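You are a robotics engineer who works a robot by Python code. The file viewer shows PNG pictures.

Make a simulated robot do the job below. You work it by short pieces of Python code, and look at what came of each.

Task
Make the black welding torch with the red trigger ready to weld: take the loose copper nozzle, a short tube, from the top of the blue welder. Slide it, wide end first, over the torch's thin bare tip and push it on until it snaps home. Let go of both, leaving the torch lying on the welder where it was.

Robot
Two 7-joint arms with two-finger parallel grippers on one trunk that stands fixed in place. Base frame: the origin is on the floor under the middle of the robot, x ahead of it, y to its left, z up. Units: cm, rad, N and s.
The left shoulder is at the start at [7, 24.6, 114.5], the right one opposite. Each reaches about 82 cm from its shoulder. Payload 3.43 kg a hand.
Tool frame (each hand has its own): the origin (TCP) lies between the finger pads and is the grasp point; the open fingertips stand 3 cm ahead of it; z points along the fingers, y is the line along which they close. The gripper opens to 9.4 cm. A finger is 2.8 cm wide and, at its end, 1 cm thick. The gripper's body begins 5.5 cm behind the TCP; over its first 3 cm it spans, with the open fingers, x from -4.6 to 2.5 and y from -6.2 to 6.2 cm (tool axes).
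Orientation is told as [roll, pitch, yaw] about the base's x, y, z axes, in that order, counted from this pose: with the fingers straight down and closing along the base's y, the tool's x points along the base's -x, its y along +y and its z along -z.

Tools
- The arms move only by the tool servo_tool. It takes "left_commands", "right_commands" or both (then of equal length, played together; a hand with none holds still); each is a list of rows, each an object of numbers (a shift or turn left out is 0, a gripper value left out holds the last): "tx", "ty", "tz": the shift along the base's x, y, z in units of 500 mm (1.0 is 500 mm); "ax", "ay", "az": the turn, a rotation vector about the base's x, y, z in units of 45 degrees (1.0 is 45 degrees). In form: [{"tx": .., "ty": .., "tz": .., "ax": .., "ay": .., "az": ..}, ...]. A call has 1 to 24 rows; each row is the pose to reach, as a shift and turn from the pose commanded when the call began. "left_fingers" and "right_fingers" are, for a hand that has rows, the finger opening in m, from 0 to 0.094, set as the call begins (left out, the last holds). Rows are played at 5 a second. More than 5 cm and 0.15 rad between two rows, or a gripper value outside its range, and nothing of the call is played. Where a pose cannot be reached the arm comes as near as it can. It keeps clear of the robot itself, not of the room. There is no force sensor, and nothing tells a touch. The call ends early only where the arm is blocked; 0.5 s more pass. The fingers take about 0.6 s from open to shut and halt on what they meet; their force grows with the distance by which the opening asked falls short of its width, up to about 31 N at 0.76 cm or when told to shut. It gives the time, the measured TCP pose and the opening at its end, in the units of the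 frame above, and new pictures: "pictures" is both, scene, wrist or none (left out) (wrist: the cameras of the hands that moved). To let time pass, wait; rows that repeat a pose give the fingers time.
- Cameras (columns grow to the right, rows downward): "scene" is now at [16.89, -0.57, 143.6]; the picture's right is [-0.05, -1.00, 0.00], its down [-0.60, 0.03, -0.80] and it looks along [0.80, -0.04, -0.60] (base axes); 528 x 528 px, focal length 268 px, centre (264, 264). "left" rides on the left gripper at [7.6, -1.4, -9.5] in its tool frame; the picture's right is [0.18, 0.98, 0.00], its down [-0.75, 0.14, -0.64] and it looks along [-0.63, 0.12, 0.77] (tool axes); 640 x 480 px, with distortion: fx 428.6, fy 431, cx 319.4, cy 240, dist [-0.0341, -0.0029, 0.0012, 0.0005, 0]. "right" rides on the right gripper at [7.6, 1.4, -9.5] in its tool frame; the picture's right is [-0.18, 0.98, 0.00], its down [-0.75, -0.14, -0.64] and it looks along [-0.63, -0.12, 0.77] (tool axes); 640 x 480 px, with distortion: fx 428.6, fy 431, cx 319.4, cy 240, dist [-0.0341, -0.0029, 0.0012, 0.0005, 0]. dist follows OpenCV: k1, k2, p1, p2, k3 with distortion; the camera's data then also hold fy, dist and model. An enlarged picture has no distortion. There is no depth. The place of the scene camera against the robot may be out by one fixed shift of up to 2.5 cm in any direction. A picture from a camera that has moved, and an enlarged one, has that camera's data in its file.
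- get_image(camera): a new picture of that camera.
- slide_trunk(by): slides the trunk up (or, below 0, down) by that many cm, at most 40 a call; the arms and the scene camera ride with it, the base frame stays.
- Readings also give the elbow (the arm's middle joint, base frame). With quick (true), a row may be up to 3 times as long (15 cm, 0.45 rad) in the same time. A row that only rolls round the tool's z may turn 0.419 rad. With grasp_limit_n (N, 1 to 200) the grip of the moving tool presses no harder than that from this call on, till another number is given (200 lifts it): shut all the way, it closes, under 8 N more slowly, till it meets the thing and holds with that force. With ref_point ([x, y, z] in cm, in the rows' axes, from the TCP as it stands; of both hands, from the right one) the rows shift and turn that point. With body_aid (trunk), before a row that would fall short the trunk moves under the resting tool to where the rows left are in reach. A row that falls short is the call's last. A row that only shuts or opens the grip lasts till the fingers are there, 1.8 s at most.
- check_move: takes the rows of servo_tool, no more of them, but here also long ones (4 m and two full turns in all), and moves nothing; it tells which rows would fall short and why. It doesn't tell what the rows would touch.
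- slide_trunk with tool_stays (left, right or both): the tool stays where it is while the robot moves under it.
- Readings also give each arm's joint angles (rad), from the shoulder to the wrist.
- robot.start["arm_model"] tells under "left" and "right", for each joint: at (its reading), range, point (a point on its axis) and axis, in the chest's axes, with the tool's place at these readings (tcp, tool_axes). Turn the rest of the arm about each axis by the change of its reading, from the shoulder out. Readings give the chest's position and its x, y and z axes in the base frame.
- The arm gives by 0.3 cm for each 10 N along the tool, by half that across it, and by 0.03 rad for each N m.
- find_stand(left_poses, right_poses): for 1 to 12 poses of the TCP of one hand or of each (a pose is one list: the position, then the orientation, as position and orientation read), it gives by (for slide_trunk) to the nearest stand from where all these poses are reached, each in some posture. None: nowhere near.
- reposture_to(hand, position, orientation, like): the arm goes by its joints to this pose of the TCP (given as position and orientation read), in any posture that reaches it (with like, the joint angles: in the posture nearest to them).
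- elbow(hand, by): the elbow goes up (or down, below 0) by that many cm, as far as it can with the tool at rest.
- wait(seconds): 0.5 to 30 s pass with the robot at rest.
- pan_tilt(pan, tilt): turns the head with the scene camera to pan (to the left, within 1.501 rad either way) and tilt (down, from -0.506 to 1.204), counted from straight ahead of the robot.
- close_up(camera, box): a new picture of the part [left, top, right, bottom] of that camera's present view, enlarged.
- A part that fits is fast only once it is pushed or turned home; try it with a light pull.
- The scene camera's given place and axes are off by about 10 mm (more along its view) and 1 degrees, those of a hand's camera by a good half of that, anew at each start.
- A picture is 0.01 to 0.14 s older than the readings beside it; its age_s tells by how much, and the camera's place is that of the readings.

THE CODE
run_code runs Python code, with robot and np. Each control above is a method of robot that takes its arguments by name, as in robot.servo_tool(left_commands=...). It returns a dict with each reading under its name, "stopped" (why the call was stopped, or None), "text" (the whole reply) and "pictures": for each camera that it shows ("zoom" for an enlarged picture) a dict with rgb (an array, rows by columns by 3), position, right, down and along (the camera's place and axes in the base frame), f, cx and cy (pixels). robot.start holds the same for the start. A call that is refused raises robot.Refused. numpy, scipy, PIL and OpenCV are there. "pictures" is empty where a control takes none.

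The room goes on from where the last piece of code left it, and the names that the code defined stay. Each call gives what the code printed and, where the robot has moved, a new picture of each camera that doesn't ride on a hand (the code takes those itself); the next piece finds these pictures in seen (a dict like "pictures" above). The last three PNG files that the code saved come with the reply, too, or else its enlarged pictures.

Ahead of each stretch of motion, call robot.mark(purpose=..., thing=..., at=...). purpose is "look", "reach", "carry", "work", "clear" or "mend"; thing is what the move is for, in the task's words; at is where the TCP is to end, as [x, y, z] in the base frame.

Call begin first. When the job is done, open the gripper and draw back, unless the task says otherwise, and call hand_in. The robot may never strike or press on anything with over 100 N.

Request:
begin()

```text
The code runs in /workdir/runs/start0.
t: 0.0
left_position: [52.74, 19.52, 128.34]
left_orientation: [-0.001, 0.0, 0.0]
left_gripper_width: 9.4
left_joint angles: [2.754, 0.086, 0.295, 1.091, 0.527, -2.094, 0.935]
left_elbow: [20.55, 26.35, 140.26]
right_position: [55.98, -19.95, 131.06]
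right_orientation: [0.001, 0.0, 0.0]
right_gripper_width: 9.38
right_joint angles: [2.581, -0.03, 0.131, 0.716, 2.203, 2.375, 2.363]
right_elbow: [25.06, -23.72, 137.48]
trunk travel left (down, up): [-72.5, 11.5]
chest position: [0.02, -0.01, 114.49]
chest axes: [[1.0, 0.0, -0.0002], [0.0, 1.0, 0.0], [0.0002, 0.0, 1.0]]
head pan, tilt: [-0.049, 0.648]
at 0 s; pictures: scene
```

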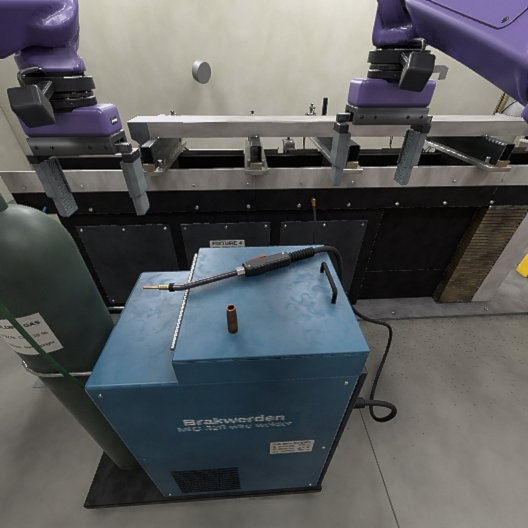

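```python
from PIL import Image
import cv2, json
print(robot.start.keys())
print({k:v for k,v in robot.start.items() if k not in ('pictures','text')})
def sv(p,name): Image.fromarray(p['rgb']).save(name)
def cam(p): return {k:(np.round(v,4).tolist() if not isinstance(v,(str,type(None))) else v) for k,v in p.items() if k!='rgb'}
r=robot.close_up(camera='scene',box=[130,220,360,380]); Z0=r['pictures']['zoom']; sv(Z0,'z0.png'); print(cam(Z0))
r=robot.get_image(camera='left'); L0=r['pictures']['left']; sv(L0,'l0.png'); print(cam(L0))
r=robot.get_image(camera='right'); R0=r['pictures']['right']; sv(R0,'r0.png'); print(cam(R0))
```

```text
dict_keys(['stopped', 'text', 't', 'left_position', 'left_orientation', 'left_gripper_width', 'left_joint angles', 'left_elbow', 'right_position', 'right_orientation', 'right_gripper_width', 'right_joint angles', 'right_elbow', 'trunk travel left (down, up)', 'chest position', 'chest axes', 'head pan, tilt', 'pictures', 'arm_model'])
{'stopped': None, 't': 0.0, 'left_position': [52.74, 19.52, 128.34], 'left_orientation': [-0.001, 0.0, 0.0], 'left_gripper_width': 9.4, 'left_joint angles': [2.754, 0.086, 0.295, 1.091, 0.527, -2.094, 0.935], 'left_elbow': [20.55, 26.35, 140.26], 'right_position': [55.98, -19.95, 131.06], 'right_orientation': [0.001, 0.0, 0.0], 'right_gripper_width': 9.38, 'right_joint angles': [2.581, -0.03, 0.131, 0.716, 2.203, 2.375, 2.363], 'right_elbow': [25.06, -23.72, 137.48], 'trunk travel left (down, up)': [-72.5, 11.5], 'chest position': [0.02, -0.01, 114.49], 'chest axes': [[1.0, 0.0, -0.0002], [0.0, 1.0, 0.0], [0.0002, 0.0, 1.0]], 'head pan, tilt': [-0.049, 0.648], 'arm_model': {'left': {'at': [2.75465, 0.08482, 0.29531, 1.09118, 0.52657, -2.09474, 0.93619], 'range': [[-1.15192, 2.96706], [-0.40143, 2.56563], [-2.56563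, 2.56563], [0.03491, 2.51327], [-2.86234, 2.86234], [-2.86234, 2.86234], [-3.00197, 3.00197]], 'point': [[6.98, 17.71, 0.01], [6.98, 24.63, 0.01], [10.25, 25.36, 8.02], [20.52, 26.22, 25.72], [30.64, 24.5, 29.96], [52.65, 19.54, 32.83], [52.66, 19.54, 27.33]], 'axis': [[0.0, -1.0, 0.0], [-0.9261, 0.0, 0.3772], [-0.3758, -0.0846, -0.9228], [0.239, 0.9533, -0.1848], [-0.9677, 0.2182, -0.1259], [-0.6977, -0.5135, 0.4995], [-0.0009, 0.0, 1.0]], 'slides': [False, False, False, False, False, False, False], 'tcp': [52.67, 19.54, 13.83], 'tool_axes': [[-1.0, -0.0002, -0.0009], [-0.0002, 1.0, 0.0], [0.0009, 0.0, -1.0]]}, 'right': {'at': [2.58064, -0.02985, 0.13073, 0.71611, 2.20295, 2.37504, 2.36283], 'range': [[-1.15192, 2.96706], [-0.40143, 2.56563], [-2.56563, 2.56563], [0.03491, 2.51327], [-2.86234, 2.86234], [-2.86234, 2.86234], [-3.00197, 3.00197]], 'point': [[6.98, -17.71, 0.01], [6.98, -24.63, 0.01], [11.6, -24.37, 7.36], [24.86, -23.38, 22.94], [34.2, -22.46, 28.88], [55.82, -20.0, 35.48], [55.83, -20.0, 29.98]], 'axis': [[0.0, -1.0, 0.0], [0.8468, 0.0, -0.5319], [0.5317, 0.0298, 0.8464], [-0.1262, 0.991, 0.0444], [0.9508, 0.108, 0.2902], [0.6086, 0.6162, -0.5], [0.0003, 0.0, -1.0]], 'slides': [False, False, False, False, False, False, False], 'tcp': [55.83, -20.0, 16.48], 'tool_axes': [[-1.0, 0.0003, -0.0003], [0.0003, 1.0, 0.0], [0.0003, 0.0, -1.0]]}}}
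{'position': [16.89, -0.57, 143.6], 'right': [-0.0486, -0.9988, 0.0], 'down': [-0.6024, 0.0293, -0.7977], 'along': [0.7967, -0.0388, -0.6031], 'f': 614.8, 'cx': 307.6, 'cy': 181.4, 'age_s': 0.037}
{'position': [45.19, 18.11, 137.7], 'right': [-0.184, 0.983, -0.0014], 'down': [0.752, 0.1417, 0.6438], 'along': [0.633, 0.1174, -0.7652], 'f': 428.6, 'cx': 319.4, 'cy': 240.0, 'fy': 431.0, 'dist': [-0.0341, -0.0029, 0.0012, 0.0005, 0.0], 'model': 'radial', 'age_s': 0.036}
{'position': [48.44, -18.47, 140.47], 'right': [0.1825, 0.9833, 0.0024], 'down': [0.7538, -0.1415, 0.6417], 'along': [0.6313, -0.1152, -0.7669], 'f': 428.6, 'cx': 319.4, 'cy': 240.0, 'fy': 431.0, 'dist': [-0.0341, -0.0029, 0.0012, 0.0005, 0.0], 'model': 'radial', 'age_s': 0.046}
at 0 s; pictures: z0.png, l0.png, r0.png
```

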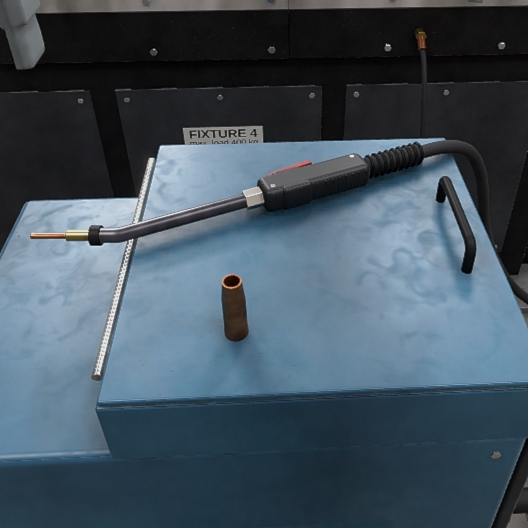

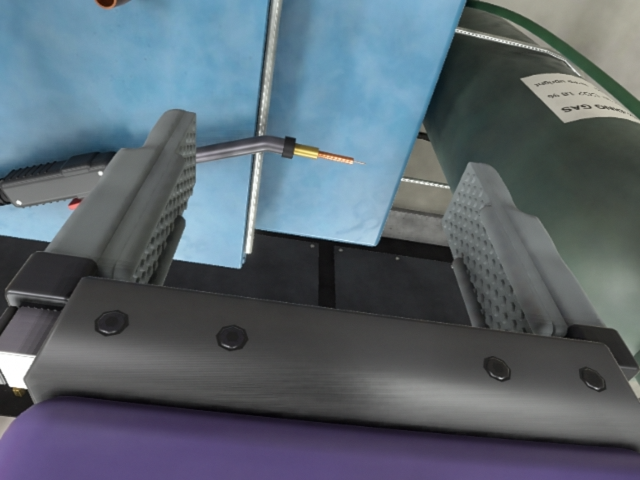

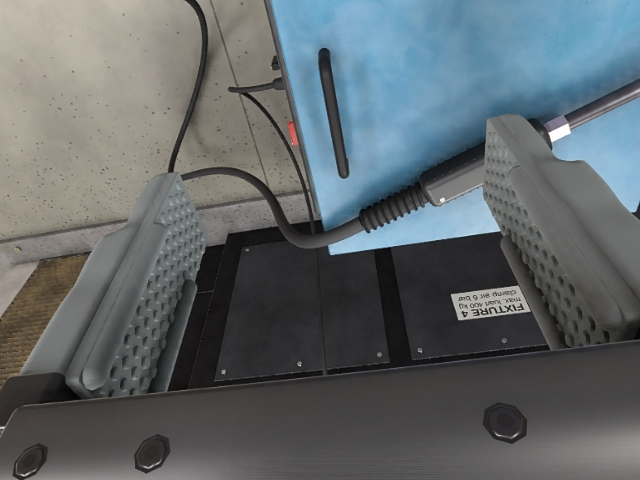

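```python
def zoom(c,box,name=None):
    r=robot.close_up(camera=c,box=box); p=r['pictures']['zoom']
    if name: sv(p,name)
    return p
Zn=zoom('scene',[205,292,260,347],'zn.png'); print(cam(Zn))
Zt=zoom('scene',[135,255,205,325],'zt.png'); print(cam(Zt))
Zh=zoom('scene',[230,225,330,305],'zh.png'); print(cam(Zh))
```

```text
{'position': [16.89, -0.57, 143.6], 'right': [-0.0486, -0.9988, 0.0], 'down': [-0.6024, 0.0293, -0.7977], 'along': [0.7967, -0.0388, -0.6031], 'f': 2571.0, 'cx': 566.4, 'cy': -268.8, 'age_s': 0.037}
{'position': [16.89, -0.57, 143.6], 'right': [-0.0486, -0.9988, 0.0], 'down': [-0.6024, 0.0293, -0.7977], 'along': [0.7967, -0.0388, -0.6031], 'f': 2020.1, 'cx': 973.0, 'cy': 67.9, 'age_s': 0.037}
{'position': [16.89, -0.57, 143.6], 'right': [-0.0486, -0.9988, 0.0], 'down': [-0.6024, 0.0293, -0.7977], 'along': [0.7967, -0.0388, -0.6031], 'f': 1414.1, 'cx': 179.5, 'cy': 258.7, 'age_s': 0.037}
at 0 s; pictures: zn.png, zt.png, zh.png
```

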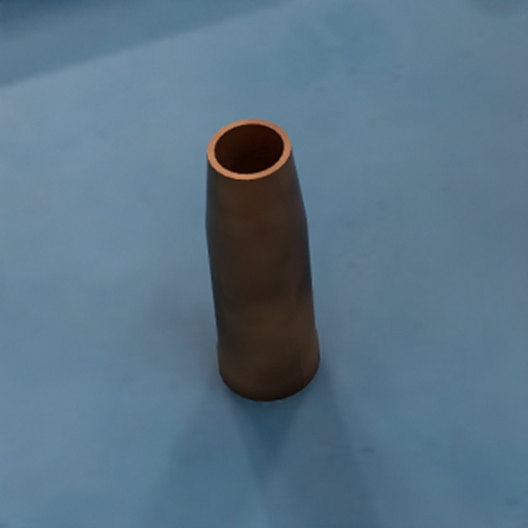

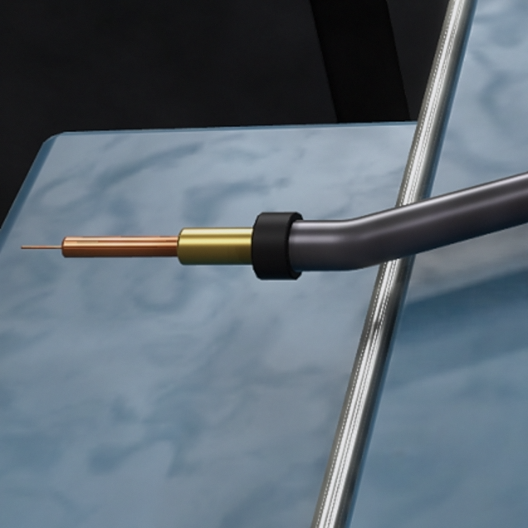

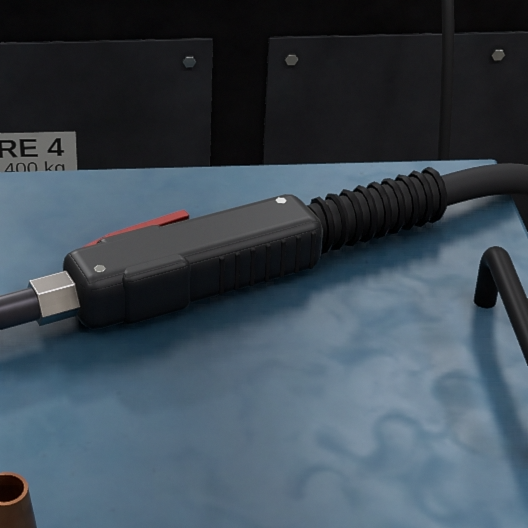

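```python
ZLt=zoom('left',[250,100,390,205],'zlt.png'); print(cam(ZLt))
ZLh=zoom('left',[0,0,240,240],'zlh.png'); print(cam(ZLh))
ZRh=zoom('right',[340,50,640,275],'zrh.png'); print(cam(ZRh))
```

```text
{'position': [45.19, 18.11, 137.7], 'right': [-0.184, 0.983, -0.0014], 'down': [0.752, 0.1417, 0.6438], 'along': [0.633, 0.1174, -0.7652], 'f': 1949.0, 'cx': 317.3, 'cy': 637.7, 'age_s': 0.036}
{'position': [45.19, 18.11, 137.7], 'right': [-0.184, 0.983, -0.0014], 'down': [0.752, 0.1417, 0.6438], 'along': [0.633, 0.1174, -0.7652], 'f': 828.8, 'cx': 644.9, 'cy': 479.9, 'age_s': 0.036}
{'position': [48.44, -18.47, 140.47], 'right': [0.1825, 0.9833, 0.0024], 'down': [0.7538, -0.1415, 0.6417], 'along': [0.6313, -0.1152, -0.7669], 'f': 886.3, 'cx': -42.7, 'cy': 405.3, 'age_s': 0.046}
at 0 s; pictures: zlt.png, zlh.png, zrh.png
```

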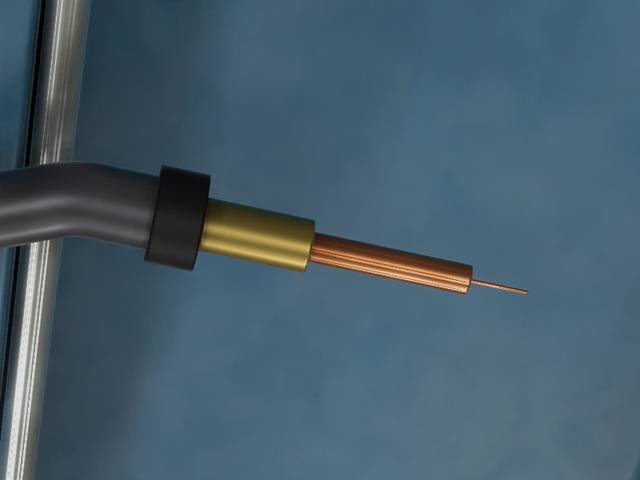

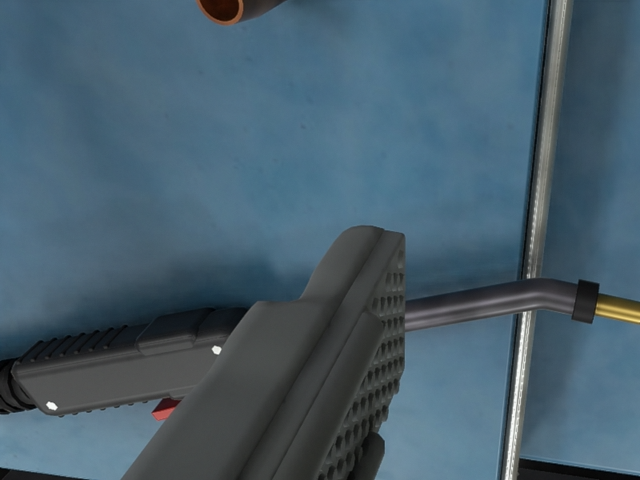

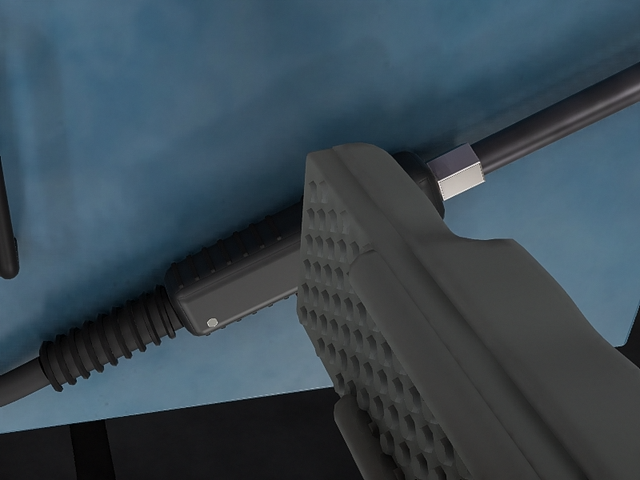

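```python
def ray(p,u,v):
    if 'dist' in p and p.get('dist') is not None:
        K=np.array([[p['f'],0,p['cx']],[0,p['fy'],p['cy']],[0,0,1]])
        x,y=cv2.undistortPoints(np.array([[[u,v]]],float),K,np.array(p['dist'])).ravel()
    else:
        x=(u-p['cx'])/p['f']; y=(v-p['cy'])/p['f']
    d=np.array(p['along'])+x*np.array(p['right'])+y*np.array(p['down'])
    return np.array(p['position'],float), d/np.linalg.norm(d)
def tri(*obs):
    A=np.zeros((3,3)); b=np.zeros(3); R=[ray(*o) for o in obs]
    for o,d in R:
        M=np.eye(3)-np.outer(d,d); A+=M; b+=M@o
    X=np.linalg.solve(A,b)
    return np.round(X,2),[round(float(np.linalg.norm(np.cross(X-o,d))),2) for o,d in R]
def atz(p,u,v,z):
    o,d=ray(p,u,v); return np.round(o+d*(z-o[2])/d[2],2)
def proj(p,X):
    q=np.array(X)-np.array(p['position']); x=q@np.array(p['right']); y=q@np.array(p['down']); z=q@np.array(p['along'])
    x/=z;y/=z
    if 'dist' in p and p.get('dist') is not None:
        k1,k2,p1,p2,k3=p['dist']; r2=x*x+y*y; s=1+k1*r2+k2*r2*r2+k3*r2**3
        x,y=x*s+2*p1*x*y+p2*(r2+2*x*x), y*s+p1*(r2+2*y*y)+2*p2*x*y
        return np.array([p['cx']+p['f']*x,p['cy']+p['fy']*y])
    return np.array([p['cx']+p['f']*x,p['cy']+p['f']*y])
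print('rear screw L,R',tri((ZLh,51,406),(ZRh,212,322)))
print('rear screw S,L',tri((ZLh,51,406),(Zh,281,201)))
print('rear screw S,R',tri((ZRh,212,322),(Zh,281,201)))
print('front screw S,L',tri((ZLh,216,350),(Zh,99,268)))
print('wire end',tri((ZLt,527,292),(Zt,21,247)))
print('tip end',tri((ZLt,471,279),(Zt,63,247)))
print('brass end',tri((ZLt,311,246),(Zt,180,247)))
print('collar front',tri((ZLt,203,222),(Zt,256,246)))
print('nozzle top',tri((ZLh,218,-2),(Zn,249,149)))
print('nut',tri((ZRh,478,164),(Zh,35,300)))
```

```text
rear screw L,R (array([77.98, -9.69, 99.84]), [0.48, 0.48])
rear screw S,L (array([ 76.07,  -8.47, 101.87]), [0.42, 0.42])
rear screw S,R (array([ 78.62,  -9.33, 100.21]), [0.4, 0.4])
front screw S,L (array([ 70.52,   0.86, 102.24]), [0.34, 0.34])
wire end (array([ 64.76,  26.37, 101.61]), [0.18, 0.18])
tip end (array([ 64.71,  25.12, 101.59]), [0.15, 0.15])
brass end (array([ 64.7 ,  21.66, 101.41]), [0.09, 0.09])
collar front (array([ 64.59,  19.33, 101.42]), [0.05, 0.05])
nozzle top (array([ 53.72,   4.32, 105.02]), [0.29, 0.29])
nut (array([72.01,  3.76, 99.29]), [0.28, 0.28])
at 0 s; pictures: none, as the robot has not moved
```

```python
Zc=zoom('scene',[0,180,230,410],'zc.png'); print(cam(Zc))
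ZLc=zoom('left',[340,0,640,260],'zlc.png'); print(cam(ZLc))
Zw=zoom('scene',[150,230,390,400],'zw.png'); print(cam(Zw))
```

```text
{'position': [16.89, -0.57, 143.6], 'right': [-0.0486, -0.9988, 0.0], 'down': [-0.6024, 0.0293, -0.7977], 'along': [0.7967, -0.0388, -0.6031], 'f': 614.8, 'cx': 606.1, 'cy': 192.8, 'age_s': 0.037}
{'position': [45.19, 18.11, 137.7], 'right': [-0.184, 0.983, -0.0014], 'down': [0.752, 0.1417, 0.6438], 'along': [0.633, 0.1174, -0.7652], 'f': 768.2, 'cx': 42.1, 'cy': 444.1, 'age_s': 0.036}
{'position': [16.89, -0.57, 143.6], 'right': [-0.0486, -0.9988, 0.0], 'down': [-0.6024, 0.0293, -0.7977], 'along': [0.7967, -0.0388, -0.6031], 'f': 589.2, 'cx': 250.8, 'cy': 151.8, 'age_s': 0.037}
at 0 s; pictures: zc.png, zlc.png, zw.png
```

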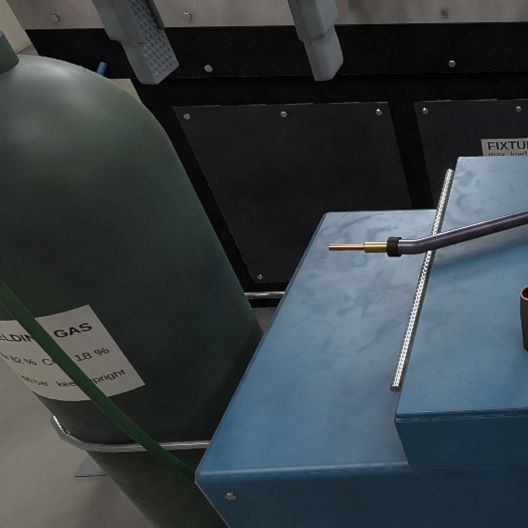

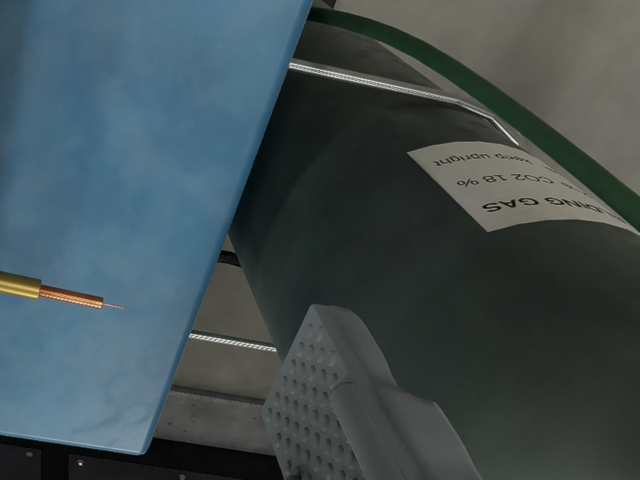

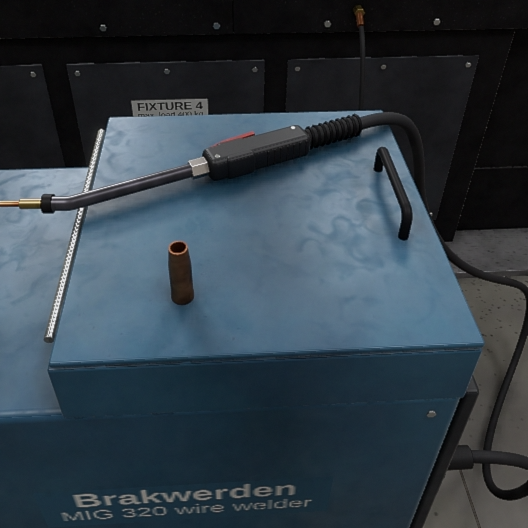

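```python
print('label top right',tri((Zc,88,305),(ZLc,487,231)))
print('label bottom right',tri((Zc,146,386),(ZLc,408,152)))
print('low step far left corner',tri((Zc,327,212),(ZLc,144,455)))
print('upper far left corner',tri((Zc,458,157),(L0,240,268)))
print('hinge far end',tri((Zc,450,170),(L0,249,252)))
print('upper far right corner',tri((Zw,381,111),(R0,331,254)))
for z in (97,98,99):
    print(z,'front left',atz(Zw,49,365,z),'front right',atz(Zw,484,345,z),'far left',atz(Zw,109,118,z),'far right',atz(Zw,381,111,z),'nozzle base',atz(Zn,269,362,z))
for z in (88,90,92): print(z,'low front left',atz(Zc,196,474,z),'low front right',atz(Zc,409,466,z))
# cylinder silhouette rays in plan
for p,u,v in ((Zc,170,150),(Zc,260,325),(Zc,30,390),(Zc,110,490),(ZLc,232,240),(ZLc,275,345),(ZLc,500,120)):
    o,d=ray(p,u,v); print(o[:2],np.degrees(np.arctan2(d[1],d[0])).round(1),np.round(d,3))
print(ray(Zc,0,50))
```

```text
label top right (array([ 56.73,  42.79, 102.7 ]), [0.66, 0.66])
label bottom right (array([57.05, 43.45, 90.55]), [0.55, 0.55])
low step far left corner (array([82.08, 33.14, 92.51]), [0.14, 0.14])
upper far left corner (array([ 82.54,  15.11, 100.14]), [0.15, 0.15])
hinge far end (array([80.23, 15.9 , 99.7 ]), [0.23, 0.23])
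upper far right corner (array([ 88.1 , -23.59,  96.14]), [0.53, 0.53])
97 front left [48.   15.83 97.  ] front right [ 48.14 -23.45  97.  ] far left [87.37 16.14 97.  ] far right [ 87.29 -22.82  97.  ] nozzle base [55.07  4.33 97.  ]
98 front left [47.33 15.48 98.  ] front right [ 47.47 -22.96  98.  ] far left [85.86 15.78 98.  ] far right [ 85.78 -22.34  98.  ] nozzle base [54.25  4.22 98.  ]
99 front left [46.67 15.13 99.  ] front right [ 46.8  -22.47  99.  ] far left [84.35 15.43 99.  ] far right [ 84.27 -21.86  99.  ] nozzle base [53.43  4.12 99.  ]
88 low front left [48.69 36.24 88.  ] low front right [48.51 16.53 88.  ]
90 low front left [47.54 34.92 90.  ] low front right [47.37 15.91 90.  ]
92 low front left [46.4  33.59 92.  ] low front right [46.24 15.3  92.  ]
[16.89 -0.57] 37.4 [ 0.711  0.544 -0.446]
[16.89 -0.57] 37.3 [ 0.595  0.454 -0.663]
[16.89 -0.57] 54.4 [ 0.461  0.644 -0.61 ]
[16.89 -0.57] 55.1 [ 0.397  0.569 -0.72 ]
[45.19 18.11] 39.8 [ 0.364  0.303 -0.88 ]
[45.19 18.11] 39.6 [ 0.456  0.377 -0.806]
[45.19 18.11] 72.2 [ 0.166  0.52  -0.838]
(array([ 16.89,  -0.57, 143.6 ]), array([ 0.69173743,  0.65978885, -0.29356091]))
at 0 s; pictures: none, as the robot has not moved
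```

```python
S0=robot.start['pictures']['scene']
robot.mark(purpose='look',thing='torch tip and the room beside it',at=robot.start['left_position'])
r=robot.pan_tilt(pan=0.35,tilt=0.648); S1=r['pictures']['scene']; print(r['text']); print(cam(S1))
Zc1=zoom('scene',[40,100,280,340],'zc1.png')
Zw1=zoom('scene',[180,215,440,400],'zw1.png')
```

```text
t: 1.3
left_position: [52.74, 19.51, 128.34]
left_orientation: [-0.001, 0.0, 0.0]
left_gripper_width: 9.4
left_joint angles: [2.754, 0.086, 0.295, 1.091, 0.527, -2.094, 0.935]
left_elbow: [20.55, 26.35, 140.26]
right_position: [55.98, -19.95, 131.06]
right_orientation: [0.001, 0.0, 0.0]
right_gripper_width: 9.38
right_joint angles: [2.581, -0.03, 0.131, 0.716, 2.203, 2.375, 2.363]
right_elbow: [25.06, -23.72, 137.48]
trunk travel left (down, up): [-72.5, 11.5]
chest position: [0.02, -0.01, 114.49]
chest axes: [[1.0, 0.0, -0.0002], [0.0, 1.0, 0.0], [0.0002, 0.0, 1.0]]
head pan, tilt: [0.353, 0.648]
{'position': [16.18, 4.09, 143.6], 'right': [0.3445, -0.9388, -0.0001], 'down': [-0.5662, -0.2077, -0.7977], 'along': [0.7488, 0.2748, -0.6031], 'f': 267.8, 'cx': 264.0, 'cy': 264.0, 'age_s': 0.04}
at 1 s; pictures: scene, zc1.png, zw1.png
```

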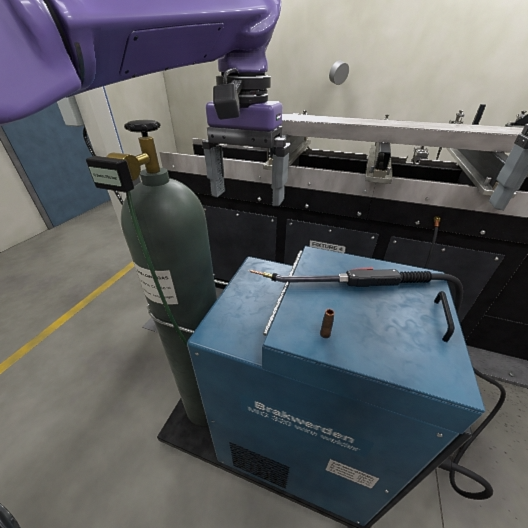

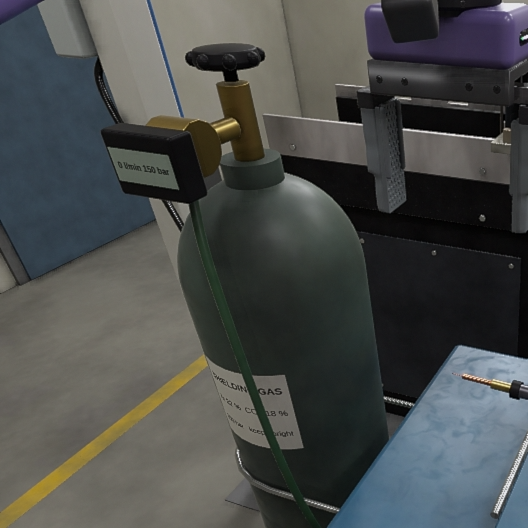

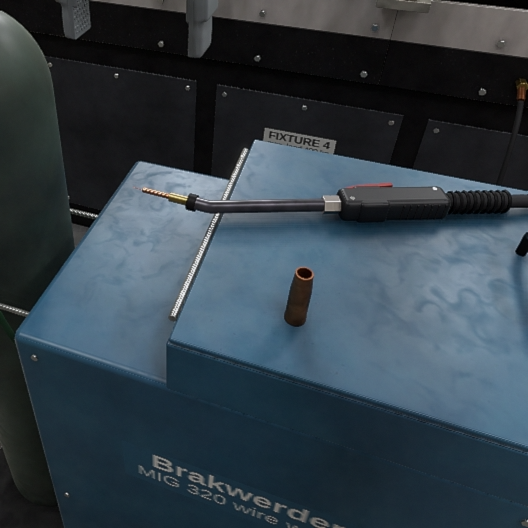

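```python
ZRp=zoom('right',[260,190,560,415],'zrp.png')
ZLp=zoom('left',[220,170,460,350],'zlp.png')
ZSp=zoom('scene',[230,170,490,330],'zsp.png')
```

```text
at 1 s; pictures: zrp.png, zlp.png, zsp.png
```

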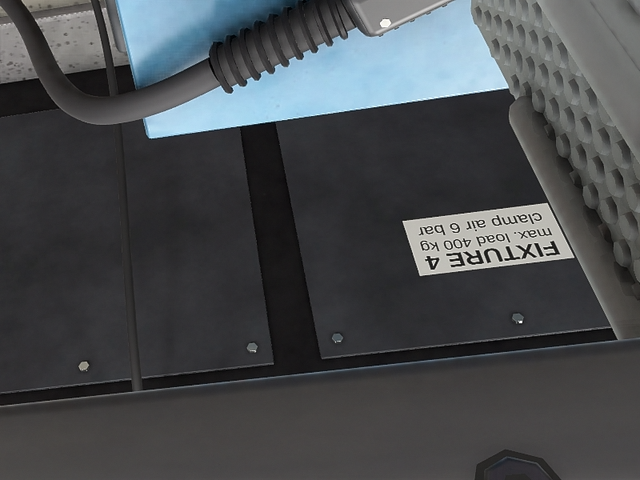

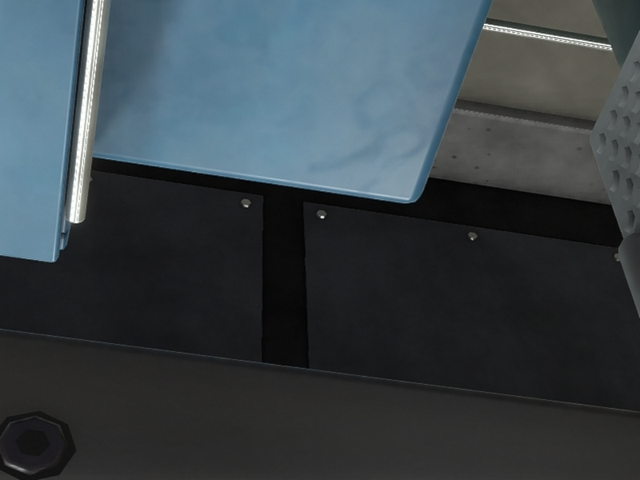

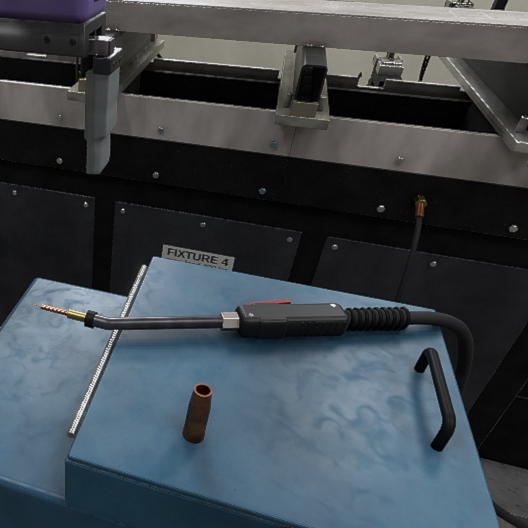

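```python
Zt1=zoom('scene',[240,240,310,310],'zt1.png')
Zh1=zoom('scene',[325,225,425,325],'zh1.png')
Zn1=zoom('scene',[300,295,355,350],'zn1.png')
```

```text
at 1 s; pictures: zt1.png, zh1.png, zn1.png
```

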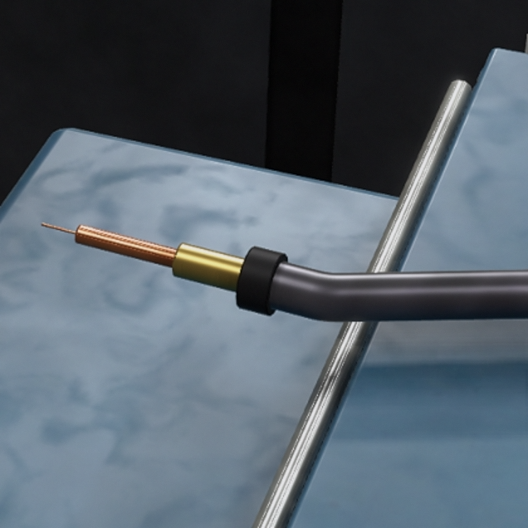

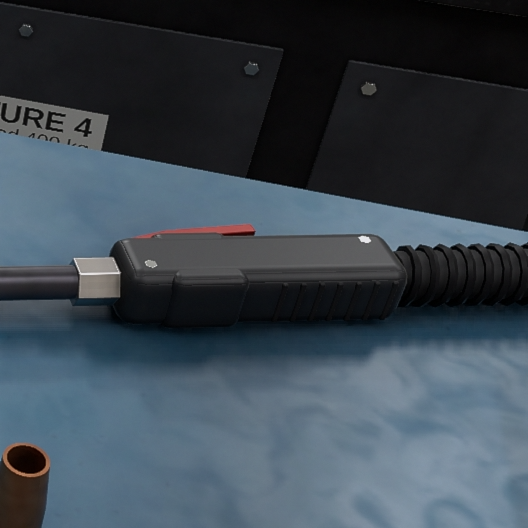

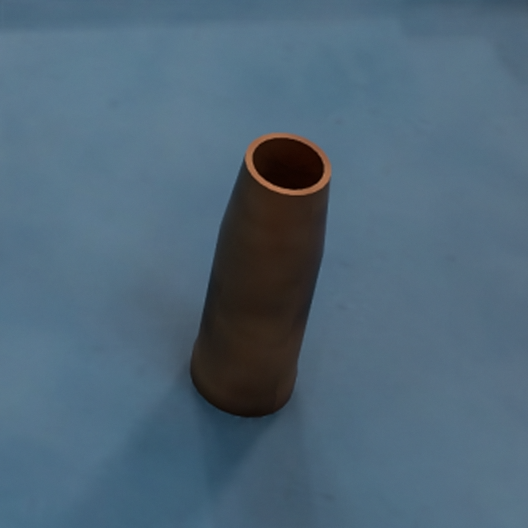

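```python
ZSg=zoom('scene',[190,90,315,215],'zsg.png')
ZLg=zoom('left',[60,80,640,420],'zlg.png')
ZRg=zoom('right',[0,80,600,480],'zrg.png')
print(cam(ZLg),cam(ZRg))
```

```text
{'position': [45.19, 18.11, 137.7], 'right': [-0.184, 0.983, -0.0013], 'down': [0.752, 0.1417, 0.6438], 'along': [0.633, 0.1174, -0.7652], 'f': 461.7, 'cx': 285.3, 'cy': 229.3, 'age_s': 0.04} {'position': [48.44, -18.47, 140.47], 'right': [0.1825, 0.9832, 0.0025], 'down': [0.7538, -0.1415, 0.6417], 'along': [0.6313, -0.1152, -0.7669], 'f': 443.4, 'cx': 342.0, 'cy': 221.1, 'age_s': 0.049}
at 1 s; pictures: zsg.png, zlg.png, zrg.png
```

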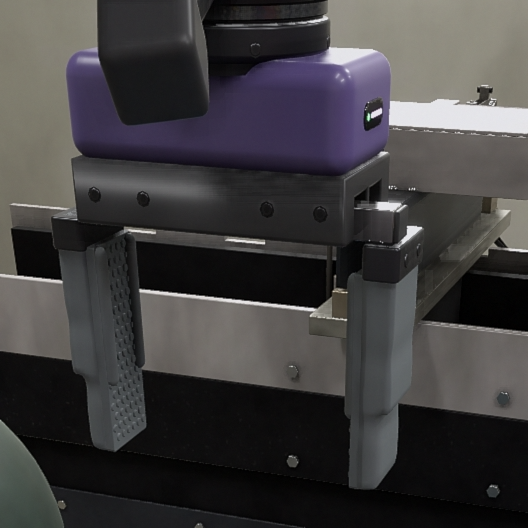

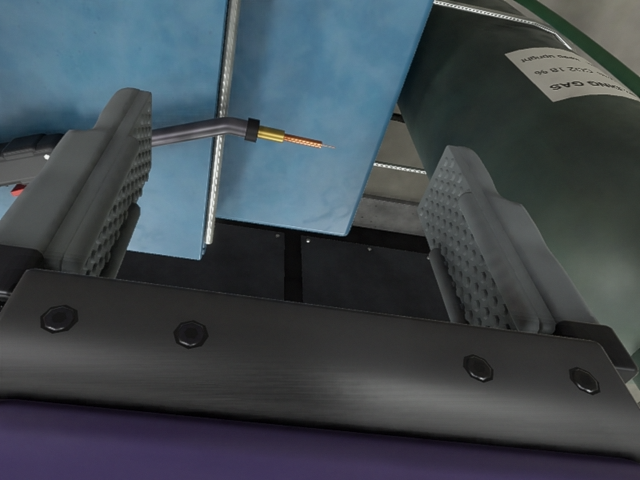

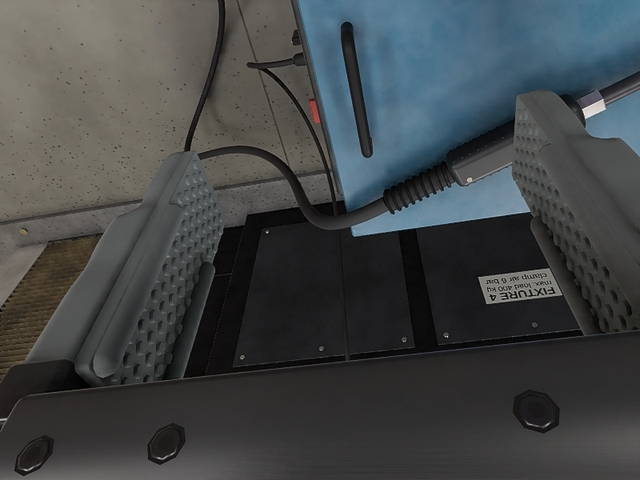

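```python
from scipy.spatial.transform import Rotation as Rot
from scipy.optimize import least_squares
R0T=np.diag([-1.,1,-1])
def rpy2R(o): return Rot.from_euler('xyz',o).as_matrix()@R0T
def R2rpy(R): return Rot.from_matrix(R@R0T.T).as_euler('xyz')
def camR(p): return np.array([p['right'],p['down'],p['along']],float).T
def norm_uv(p,u,v):
    o,d=ray(p,u,v); q=camR(p).T@d; return q[:2]/q[2]
def corr(p,c,E):
    e=E[c]; R=camR(p)@Rot.from_rotvec(e[:3]).as_matrix(); o=np.array(p['position'])+camR(p)@e[3:6]
    if c=='S': o=o+E['shift']
    return o,R
def cp(p,c,E=None):
    o,R=corr(p,c,E or EE); q=dict(p); q['position']=o; q['right'],q['down'],q['along']=R.T; return q
TL0=(np.array(robot.start['left_position']),rpy2R(robot.start['left_orientation']))
TR0=(np.array(robot.start['right_position']),rpy2R(robot.start['right_orientation']))
# world observations: name, cam, picture, u, v, sigma px
OBS=[('rs','L',ZLh,51,406,1.5),('rs','R',ZRh,212,322,1.5),('rs','S',Zh,281,201,1.5),('rs','S',Zh1,365,239.5,1.5),
('fs','L',ZLh,216,350,1.5),('fs','S',Zh,99,268,1.5),('fs','S',Zh1,151,264,1.5),
('wire','L',ZLt,527,292,2),('wire','S',Zt,21,247,2),('wire','S',Zt1,42,225,2),
('tip','L',ZLt,470,279,2.5),('tip','S',Zt,65,247,3),('tip','S',Zt1,80,234.5,3),
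('brass','L',ZLt,310,246,2.5),('brass','S',Zt,184,247,3),('brass','S',Zt1,180,260,3),
('ntop','S',Zn,249.5,149.5,2),('ntop','S',Zn1,288,164,2),('ntop','L',ZLh,218,-2,4),
('nbase','S',Zn,269,360,4),('nbase','S',Zn1,244,375,4),
('FL','S',Zw,109,118,1.5),('FL','S',Zt1,494,48,4),('FL','L',ZLp,56,261,3),
('FR','S',Zw,381,111,1.5),('FR','R',ZRp,150,137,3),
('NL','S',Zw,50,364,2),('NL','S',Zw1,170,340,2),('NR','S',Zw,483,344,2),
('LFL','S',Zt,57,133,5),('LFL','S',Zt1,60,129,5),('LFL','L',ZLp,414,200,4),
('hinge','S',Zt1,461,86,4),('hinge','L',ZLp,76,219,3),
('p1','S',Zh,189,62,1.5),('p1','S',Zh1,251,68,1.5),('p1','R',ZRp,337,338,1.5),
('p2','S',Zh,291,60,1.5),('p2','S',Zh1,368,88,1.5),('p2','R',ZRp,252,347,1.5),
('p3','S',Zh,498,55,1.5),('p3','R',ZRp,83,366,1.5),('p3','S',ZSp,432,264,1),
('p0','S',Zh1,26,30,1.5),('p0','R',ZRp,517,318,1.5),('p0','S',Zw,167,71,1),
('lab','S',Zh,76,132,2),('lab','S',Zh1,109,115,2),('lab','R',ZRp,420,275,1.5),
('q1','S',Zc,260,277,1),('q1','L',ZLp,472,236,1.5),
('gl1','S',Zc,88,305,1.5),('gl1','L',ZLc,487,231,2),('gl1','S',Zc1,287,375,1.5),
('gl2','S',Zc,146,386,1.5),('gl2','L',ZLc,408,152,2),('gl2','S',Zc1,303,447,1.5)]
# tool-fixed observations
TOB=[('s-b','L',ZLg,TL0,58,318,3),('s-a','L',ZLg,TL0,190,334,3),('s+a','L',ZLg,TL0,478,367,3),('s+b','L',ZLg,TL0,584,380,3),
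('s-b','R',ZRg,TR0,34,454,3),('s-a','R',ZRg,TR0,166,443,3),('s+a','R',ZRg,TR0,536,411,3),
('s+b','S',ZSg,TL0,95,194,2),('s+a','S',ZSg,TL0,143,198,2),('s-a','S',ZSg,TL0,267,208,2),('s-b','S',ZSg,TL0,320,213,2),
('f+-','L',ZLg,TL0,151,92,3),('f--','L',ZLg,TL0,150,167,4),('f++','L',ZLg,TL0,447,146,3),('f-+','L',ZLg,TL0,419,207,4),
('f+-','R',ZRg,TR0,196,152,3),('f--','R',ZRg,TR0,224,224,4),('f++','R',ZRg,TR0,517,95,3),('f-+','R',ZRg,TR0,512,172,4),
('f++','S',ZSg,TL0,113,451,3),('f-+','S',ZSg,TL0,146,426,3)]
def tpt(n,g):
    if n[0]=='s': return np.array([g[0],(1 if n[1]=='+' else -1)*(g[2] if n[2]=='a' else g[3]),g[1]])
    return np.array([(1 if n[1]=='+' else -1)*g[4],(1 if n[2]=='+' else -1)*4.7,g[5]])
def BA(OBS,TOB,verbose=True,extra=None):
    names=list(dict.fromkeys(o[0] for o in OBS))
    X0=[]
    for n in names:
        ob=[o for o in OBS if o[0]==n]
        if len(set(o[1] for o in ob))>1 or (ob[0][1]!='S' and len(ob)>1): X0.append(tri(*[(o[2],o[3],o[4]) for o in ob])[0])
        else: X0.append(atz(ob[0][2],ob[0][3],ob[0][4],98.5))
    uv=[norm_uv(o[2],o[3],o[4]) for o in OBS]; tuv=[norm_uv(o[2],o[4],o[5]) for o in TOB]
    x0=np.r_[np.zeros(21),[2,-6.5,2.5,4.5,1.2,3.0],np.ravel(X0)]
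    def unpack(x):
        E={'S':x[0:6],'L':x[6:12],'R':x[12:18],'shift':x[18:21]}
        return E,x[21:27],dict(zip(names,x[27:].reshape(-1,3)))
    def res(x):
        E,g,P=unpack(x); r=[]
        for o,m in zip(OBS,uv):
            c,R=corr(o[2],o[1],E); q=R.T@(P[o[0]]-c)
            s=np.hypot(o[5]/o[2]['f'],0.0012); r+=list((q[:2]/q[2]-m)/s)
        for o,m in zip(TOB,tuv):
            c,R=corr(o[2],o[1],E); q=R.T@(o[3][0]+o[3][1]@tpt(o[0],g)-c)
            s=np.hypot(o[6]/o[2]['f'],0.0012); r+=list((q[:2]/q[2]-m)/s)
        r+=list(E['S'][:3]/0.012)+list(E['S'][3:]/np.array([.7,.7,1.2]))+list(E['shift']/1.2)
        for c in 'LR': r+=list(E[c][:3]/0.007)+list(E[c][3:]/0.45)
        r+=[(g[5]-3)/0.1,(g[4]-1.2)/0.3]
        for n in ('FL','FR','NL','NR'): r.append((P[n][2]-P['nbase'][2])/0.15)
        r+=list((P['ntop'][:2]-P['nbase'][:2])/0.03)
        r+=[(P['p1'][2]-P[n][2])/0.05 for n in ('p2','p3','p0')]
        r+=list((P['gl1'][:2]-P['gl2'][:2])/0.1)
        if extra: r+=extra(P)
        return np.array(r)
    s=least_squares(res,x0,loss='soft_l1',f_scale=1.5,x_scale='jac')
    E,g,P=unpack(s.x); C=np.linalg.inv(s.jac.T@s.jac); sd=np.sqrt(np.diag(C)); SD=unpack(sd)
    if verbose:
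        print('cost',s.cost,len(s.fun))
        for k in E: print(k,np.round(E[k],4),np.round(SD[0][k],4))
        print('g',g.round(2))
        for n in names: print(n,P[n].round(2),SD[2][n].round(2))
        rr=s.fun[:2*(len(OBS)+len(TOB))].reshape(-1,2)
        print('big',[(o[0],o[1],np.round(e,1).tolist()) for o,e in zip(OBS+TOB,rr) if np.linalg.norm(e)>2])
    return E,g,P
EE,G,P=BA(OBS,TOB)
```

```text
cost 105.35091640651709 190
S [ 0.0113  0.0143  0.0044 -0.3948  0.6353 -0.5803] [0.004  0.0039 0.0032 0.2879 0.6744 0.5385]
L [ 6.000e-04  1.200e-03 -4.600e-03 -3.558e-01  3.571e-01 -7.512e-01] [0.0043 0.0034 0.0036 0.0494 0.0968 0.1294]
R [ 0.0037 -0.0035  0.0027 -0.4959 -0.2399  0.8483] [0.0044 0.0039 0.004  0.0406 0.0925 0.1222]
shift [-0.4209 -0.7198 -1.1043] [0.3037 0.3739 0.8477]
g [ 2.36 -6.23  2.13  3.87  1.31  3.  ]
rs [ 78.05 -10.47  99.81] [0.3  0.17 0.3 ]
fs [ 72.27  -0.63 100.01] [0.32 0.15 0.34]
wire [66.84 26.73 98.46] [0.32 0.19 0.39]
tip [66.79 25.33 98.43] [0.32 0.18 0.4 ]
brass [66.7  21.53 98.34] [0.31 0.15 0.39]
ntop [ 54.08   3.18 103.3 ] [0.2  0.12 0.29]
nbase [54.08  3.18 96.58] [0.2  0.13 0.35]
FL [86.61 14.6  96.57] [0.5  0.2  0.37]
FR [ 86.55 -24.52  96.56] [0.5  0.29 0.37]
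NL [47.16 14.59 96.58] [0.26 0.2  0.38]
NR [ 46.94 -24.2   96.58] [0.35 0.37 0.38]
LFL [85.97 34.05 88.3 ] [1.1  0.55 1.  ]
hinge [83.97 15.37 96.11] [0.79 0.21 0.71]
p1 [147.55 -10.46  70.48] [2.29 0.43 1.36]
p2 [147.42 -21.24  70.48] [2.3  0.51 1.36]
p3 [147.31 -43.34  70.48] [2.33 0.83 1.36]
p0 [147.73  11.64  70.48] [2.27 0.55 1.36]
lab [146.98   1.77  62.64] [2.41 0.47 1.61]
q1 [145.23  67.24  20.63] [5.28 2.54 5.52]
gl1 [ 57.74  43.8  100.37] [0.29 0.39 0.44]
gl2 [57.73 43.83 88.58] [0.3  0.39 0.57]
big [('q1', 'S', [58.8, -1.0]), ('q1', 'L', [4.1, -0.6])]
at 1 s; pictures: none, as the robot has not moved
```

```python
OBS=[o for o in OBS if o[0]!='q1']
OBS+=[('nut','R',ZRh,479,164,4),('nut','S',Zh,36,301,4),('nut','S',Zh1,77,282,4),
      ('collar','L',ZLt,178,218,3),('collar','S',Zt,277,246,3),('collar','S',Zt1,262,280,3),
      ('bend','L',ZLt,78,198,6),('bend','S',Zt,348,245,6),('bend','S',Zt1,325,297,6)]
EE,G,P=BA(OBS,TOB)
d=P['bend']-P['nut']; print('neck dir',d/np.linalg.norm(d),np.linalg.norm(d))
d=P['wire']-P['collar']; print('tip dir',d/np.linalg.norm(d),np.linalg.norm(d))
```

```text
cost 13.338316983143663 204
S [ 0.0081  0.0118  0.0017 -0.517   0.5204 -0.4229] [0.004  0.0038 0.0032 0.2875 0.6359 0.5112]
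L [ 1.000e-03 -2.000e-04 -2.000e-03 -3.395e-01  3.724e-01 -7.622e-01] [0.0043 0.0034 0.0035 0.049  0.0971 0.1293]
R [ 5.600e-03 -2.400e-03 -1.000e-04 -5.075e-01 -2.161e-01  8.403e-01] [0.0045 0.0038 0.0038 0.04   0.0932 0.1222]
shift [-0.4618 -1.034  -0.9568] [0.295  0.3696 0.8017]
g [ 2.34 -6.24  2.13  3.87  1.31  3.  ]
rs [ 77.85 -10.43  99.93] [0.3  0.17 0.29]
fs [ 72.14  -0.63 100.09] [0.32 0.15 0.34]
wire [66.95 26.78 98.26] [0.32 0.19 0.38]
tip [66.89 25.36 98.24] [0.32 0.18 0.4 ]
brass [66.77 21.54 98.19] [0.31 0.15 0.38]
ntop [ 54.08   3.11 103.32] [0.2  0.12 0.29]
nbase [54.08  3.11 96.59] [0.2  0.12 0.34]
FL [86.5  14.58 96.57] [0.49 0.2  0.37]
FR [ 86.46 -24.44  96.57] [0.5  0.29 0.37]
NL [47.12 14.49 96.59] [0.26 0.2  0.38]
NR [ 47.07 -24.33  96.59] [0.35 0.37 0.38]
LFL [86.27 34.22 87.87] [1.08 0.54 0.99]
hinge [83.92 15.34 96.08] [0.77 0.2  0.69]
p1 [147.4  -10.22  70.29] [2.28 0.42 1.35]
p2 [147.33 -21.    70.29] [2.29 0.5  1.35]
p3 [147.31 -43.09  70.29] [2.32 0.82 1.35]
p0 [147.48  11.86  70.29] [2.26 0.55 1.34]
lab [146.76   1.99  62.45] [2.4  0.46 1.59]
gl1 [ 57.93  44.09 100.  ] [0.3  0.39 0.44]
gl2 [57.91 44.11 88.09] [0.31 0.39 0.57]
nut [71.58  2.61 98.61] [0.41 0.19 0.42]
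collar [66.55 18.45 98.32] [0.3  0.14 0.38]
bend [66.49 16.16 98.28] [0.38 0.16 0.48]
big []
neck dir [-0.35143471  0.93593301 -0.02287018] 14.478999723031057
tip dir [ 0.04837216  0.99880262 -0.00731176] 8.33723846086158
at 1 s; pictures: none, as the robot has not moved
```

```python
from scipy.spatial.transform import Slerp
CMD={'left':[TL0[0].copy(),rpy2R([0,0,0])],'right':[TR0[0].copy(),rpy2R([0,0,0])]}
def row(hand,p,R):
    p0,Rr=CMD[hand]; d=(np.array(p)-p0)/50; a=Rot.from_matrix(R@Rr.T).as_rotvec()/(np.pi/4)
    return dict(tx=float(d[0]),ty=float(d[1]),tz=float(d[2]),ax=float(a[0]),ay=float(a[1]),az=float(a[2]))
def Rx(a): return Rot.from_euler('x',a,degrees=True).as_matrix()
def Ry(a): return Rot.from_euler('y',a,degrees=True).as_matrix()
def Rz(a): return Rot.from_euler('z',a,degrees=True).as_matrix()
def unit(v): v=np.array(v,float); return v/np.linalg.norm(v)
TH=79
Rmid=Ry(-55)@R0T; pmid=np.array([47,4.5,108.5])
Rpick=Ry(-TH)@R0T; gp=np.array([54.08,3.11,96.59+2.95]); ppick=gp-1.3*Rpick[:,2]
Rins=Rz(90-2.8)@Ry(90-TH)@R0T
print('Rins',Rins.round(3), 'wide end dir',(Rins@Rpick.T@[0,0,-1]).round(3))
tdir=unit([0.048,0.999,0])
pins=P['wire']+tdir*(0.6+2.95)-1.3*Rins[:,2]; pend=P['collar']+tdir*(0.5+2.95)-1.3*Rins[:,2]
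def sl(Ra,Rb,t): return Slerp([0,1],Rot.from_matrix([Ra,Rb]))(t).as_matrix()
W=[(pmid,Rmid),(ppick,Rpick),(ppick+[0,1,5],Rpick),(np.array([58,17,109]),sl(Rpick,Rins,.45)),(pins+[-2,0,4],sl(Rpick,Rins,.95)),(pins,Rins),(pend,Rins)]
r=robot.check_move(left_commands=[row('left',*w) for w in W]); print(r['text'])
tn=unit([-0.351,0.936,0]); nn=np.array([tn[1],-tn[0],0])
def Rright(phi,psi=0):
    z=nn*np.sin(np.radians(phi))+np.array([0,0,-1])*np.cos(np.radians(phi)); x=-tn
    R=np.array([x,np.cross(z,x),z]).T
    return R@Ry(-psi)
Gn=P['nut']+tn*3.1; Gn[2]=98.45
for phi in (22,25,28,31):
    R=Rright(phi); p=Gn-2.3*R[:,2]
    r=robot.check_move(right_commands=[row('right',p-9*R[:,2],R),row('right',p,R)]); print(phi,p.round(2),r['text'])
for p,u,v in ((Zc1,370,300),(Zc1,385,430),(Zc1,180,280),(Zc1,232,440),(Zc,170,150),(Zc,260,325),(Zc,30,390)):
    o,d=ray(cp(p,'S'),u,v); print(o[:2].round(1),np.degrees(np.arctan2(d[1],d[0])).round(1))
for p,u,v in ((ZLc,232,240),(ZLc,275,345),(ZLc,500,120)):
    o,d=ray(cp(p,'L'),u,v); print(o[:2].round(1),np.degrees(np.arctan2(d[1],d[0])).round(1))
```

```text
Rins [[-0.048 -0.999 -0.009]
 [-0.98   0.049 -0.191]
 [ 0.191  0.    -0.982]] wide end dir [-0.049 -0.999 -0.   ]
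every row is in reach
22 [ 69.68   5.21 100.58] every row is in reach
25 [ 69.58   5.17 100.53] every row is in reach
28 [ 69.48   5.13 100.48] every row is in reach
31 [ 69.38   5.09 100.42] every row is in reach
[14.9  3.3] 32.9
[14.9  3.3] 33.3
[14.9  3.3] 50.4
[14.9  3.3] 50.8
[15.8 -1.1] 36.5
[15.8 -1.1] 36.3
[15.8 -1.1] 53.4
[45.1 17.7] 39.8
[45.1 17.7] 39.6
[45.1 17.7] 72.3
at 1 s; pictures: scene
```

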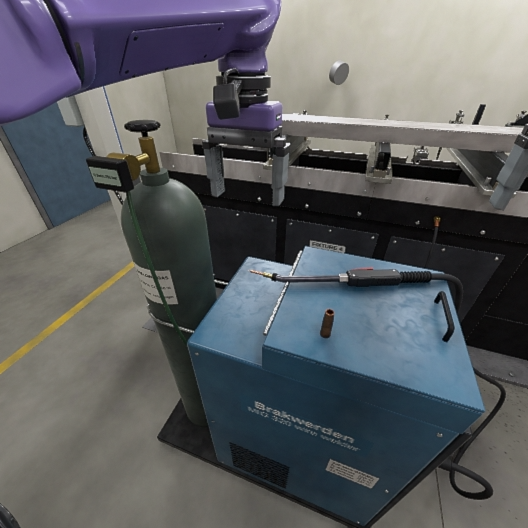

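```python
from scipy.interpolate import CubicSpline
from scipy.spatial.transform import RotationSpline
def plan(hand,W,n=None,vmax=4.2,wmax=0.13,ease=True):
    Ps=[CMD[hand][0]]+[np.array(w[0],float) for w in W]; Rs=[CMD[hand][1]]+[w[1] for w in W]
    seg=[max(np.linalg.norm(Ps[i+1]-Ps[i])/vmax,Rot.from_matrix(Rs[i+1]@Rs[i].T).magnitude()/wmax,1e-3) for i in range(len(W))]
    s=np.r_[0,np.cumsum(seg)]
    fp=CubicSpline(s,Ps,bc_type='natural'); fr=RotationSpline(s,Rot.from_matrix(Rs)) if len(W)>1 else Slerp(s,Rot.from_matrix(Rs))
    N=n or int(np.ceil(s[-1]))+2
    while True:
        w=np.ones(N)
        if ease and N>=5: w[0]=w[-1]=0.4; w[1]=w[-2]=0.8
        t=np.minimum(np.cumsum(w)/w.sum()*s[-1],s[-1]); out=[(fp(a),fr(a).as_matrix()) for a in t]
        al=[CMD[hand]]+out
        if all(np.linalg.norm(al[i+1][0]-al[i][0])<4.9 and Rot.from_matrix(al[i+1][1]@al[i][1].T).magnitude()<0.147 for i in range(N)): return out
        N+=1
def pose(r,hand): return np.array(r[hand+'_position']),rpy2R(r[hand+'_orientation'])
def play(hand,path,fingers=None,**kw):
    a={hand+'_commands':[row(hand,*w) for w in path]}
    if fingers is not None: a[hand+'_fingers']=fingers
    r=robot.servo_tool(**a,**kw); CMD[hand]=[np.array(path[-1][0]),path[-1][1]]
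    p,R=pose(r,hand)
    print('rows',len(path),'stopped',r['stopped'],'t',r['t'],'pos',p,'err',(p-CMD[hand][0]).round(2),'rot err',Rot.from_matrix(R@CMD[hand][1].T).as_rotvec().round(4),'w',r[hand+'_gripper_width'])
    print('joints',r[hand+'_joint angles'],'elbow',r[hand+'_elbow'],'chest',r['chest position'])
    return r
TH=80
Rpick=Ry(-TH)@R0T
Rmid=Ry(-54)@R0T; pmid=np.array([47.5,4.2,107.5])
path=plan('left',[(pmid,Rmid)])
print(robot.check_move(left_commands=[row('left',*w) for w in path])['text'])
robot.mark(purpose='reach',thing='copper nozzle',at=[52.8,3.1,99.8])
r=play('left',path,fingers=0.06,pictures='wrist'); print(r['text'])
L1=r['pictures']['left']; TL1=pose(r,'left'); sv(L1,'l1.png')
print(proj(cp(L1,'L'),P['ntop']),proj(cp(L1,'L'),P['nbase']))
```

```text
every row is in reach
rows 10 stopped None t 4.2 pos [ 47.56   4.14 107.29] err [ 0.06 -0.06 -0.21] rot err [ 0.0006 -0.0045 -0.0002] w 5.99
joints [2.88, -0.005, 0.724, 2.246, -1.616, -0.806, 2.417] elbow [16.67, 22.58, 141.79] chest [0.03, -0.0, 114.49]
t: 4.2
left_position: [47.56, 4.14, 107.29]
left_orientation: [0.001, -0.947, -0.001]
left_gripper_width: 5.99
left_joint angles: [2.88, -0.005, 0.724, 2.246, -1.616, -0.806, 2.417]
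left_elbow: [16.67, 22.58, 141.79]
right_position: [56.02, -19.93, 131.04]
right_orientation: [0.001, 0.0, 0.0]
right_gripper_width: 9.38
right_joint angles: [2.58, -0.03, 0.131, 0.714, 2.203, 2.375, 2.361]
right_elbow: [25.06, -23.72, 137.48]
left joints allow a turn about the tool's z of: [5.411, -0.524]
trunk travel left (down, up): [-72.5, 11.5]
chest position: [0.03, -0.0, 114.49]
chest axes: [[1.0, 0.0, -0.0003], [0.0, 1.0, -0.0001], [0.0003, 0.0001, 1.0]]
head pan, tilt: [0.353, 0.648]
[303.02318538 127.37821412] [325.52723293 -24.06353279]
at 4 s; pictures: scene, l1.png
```

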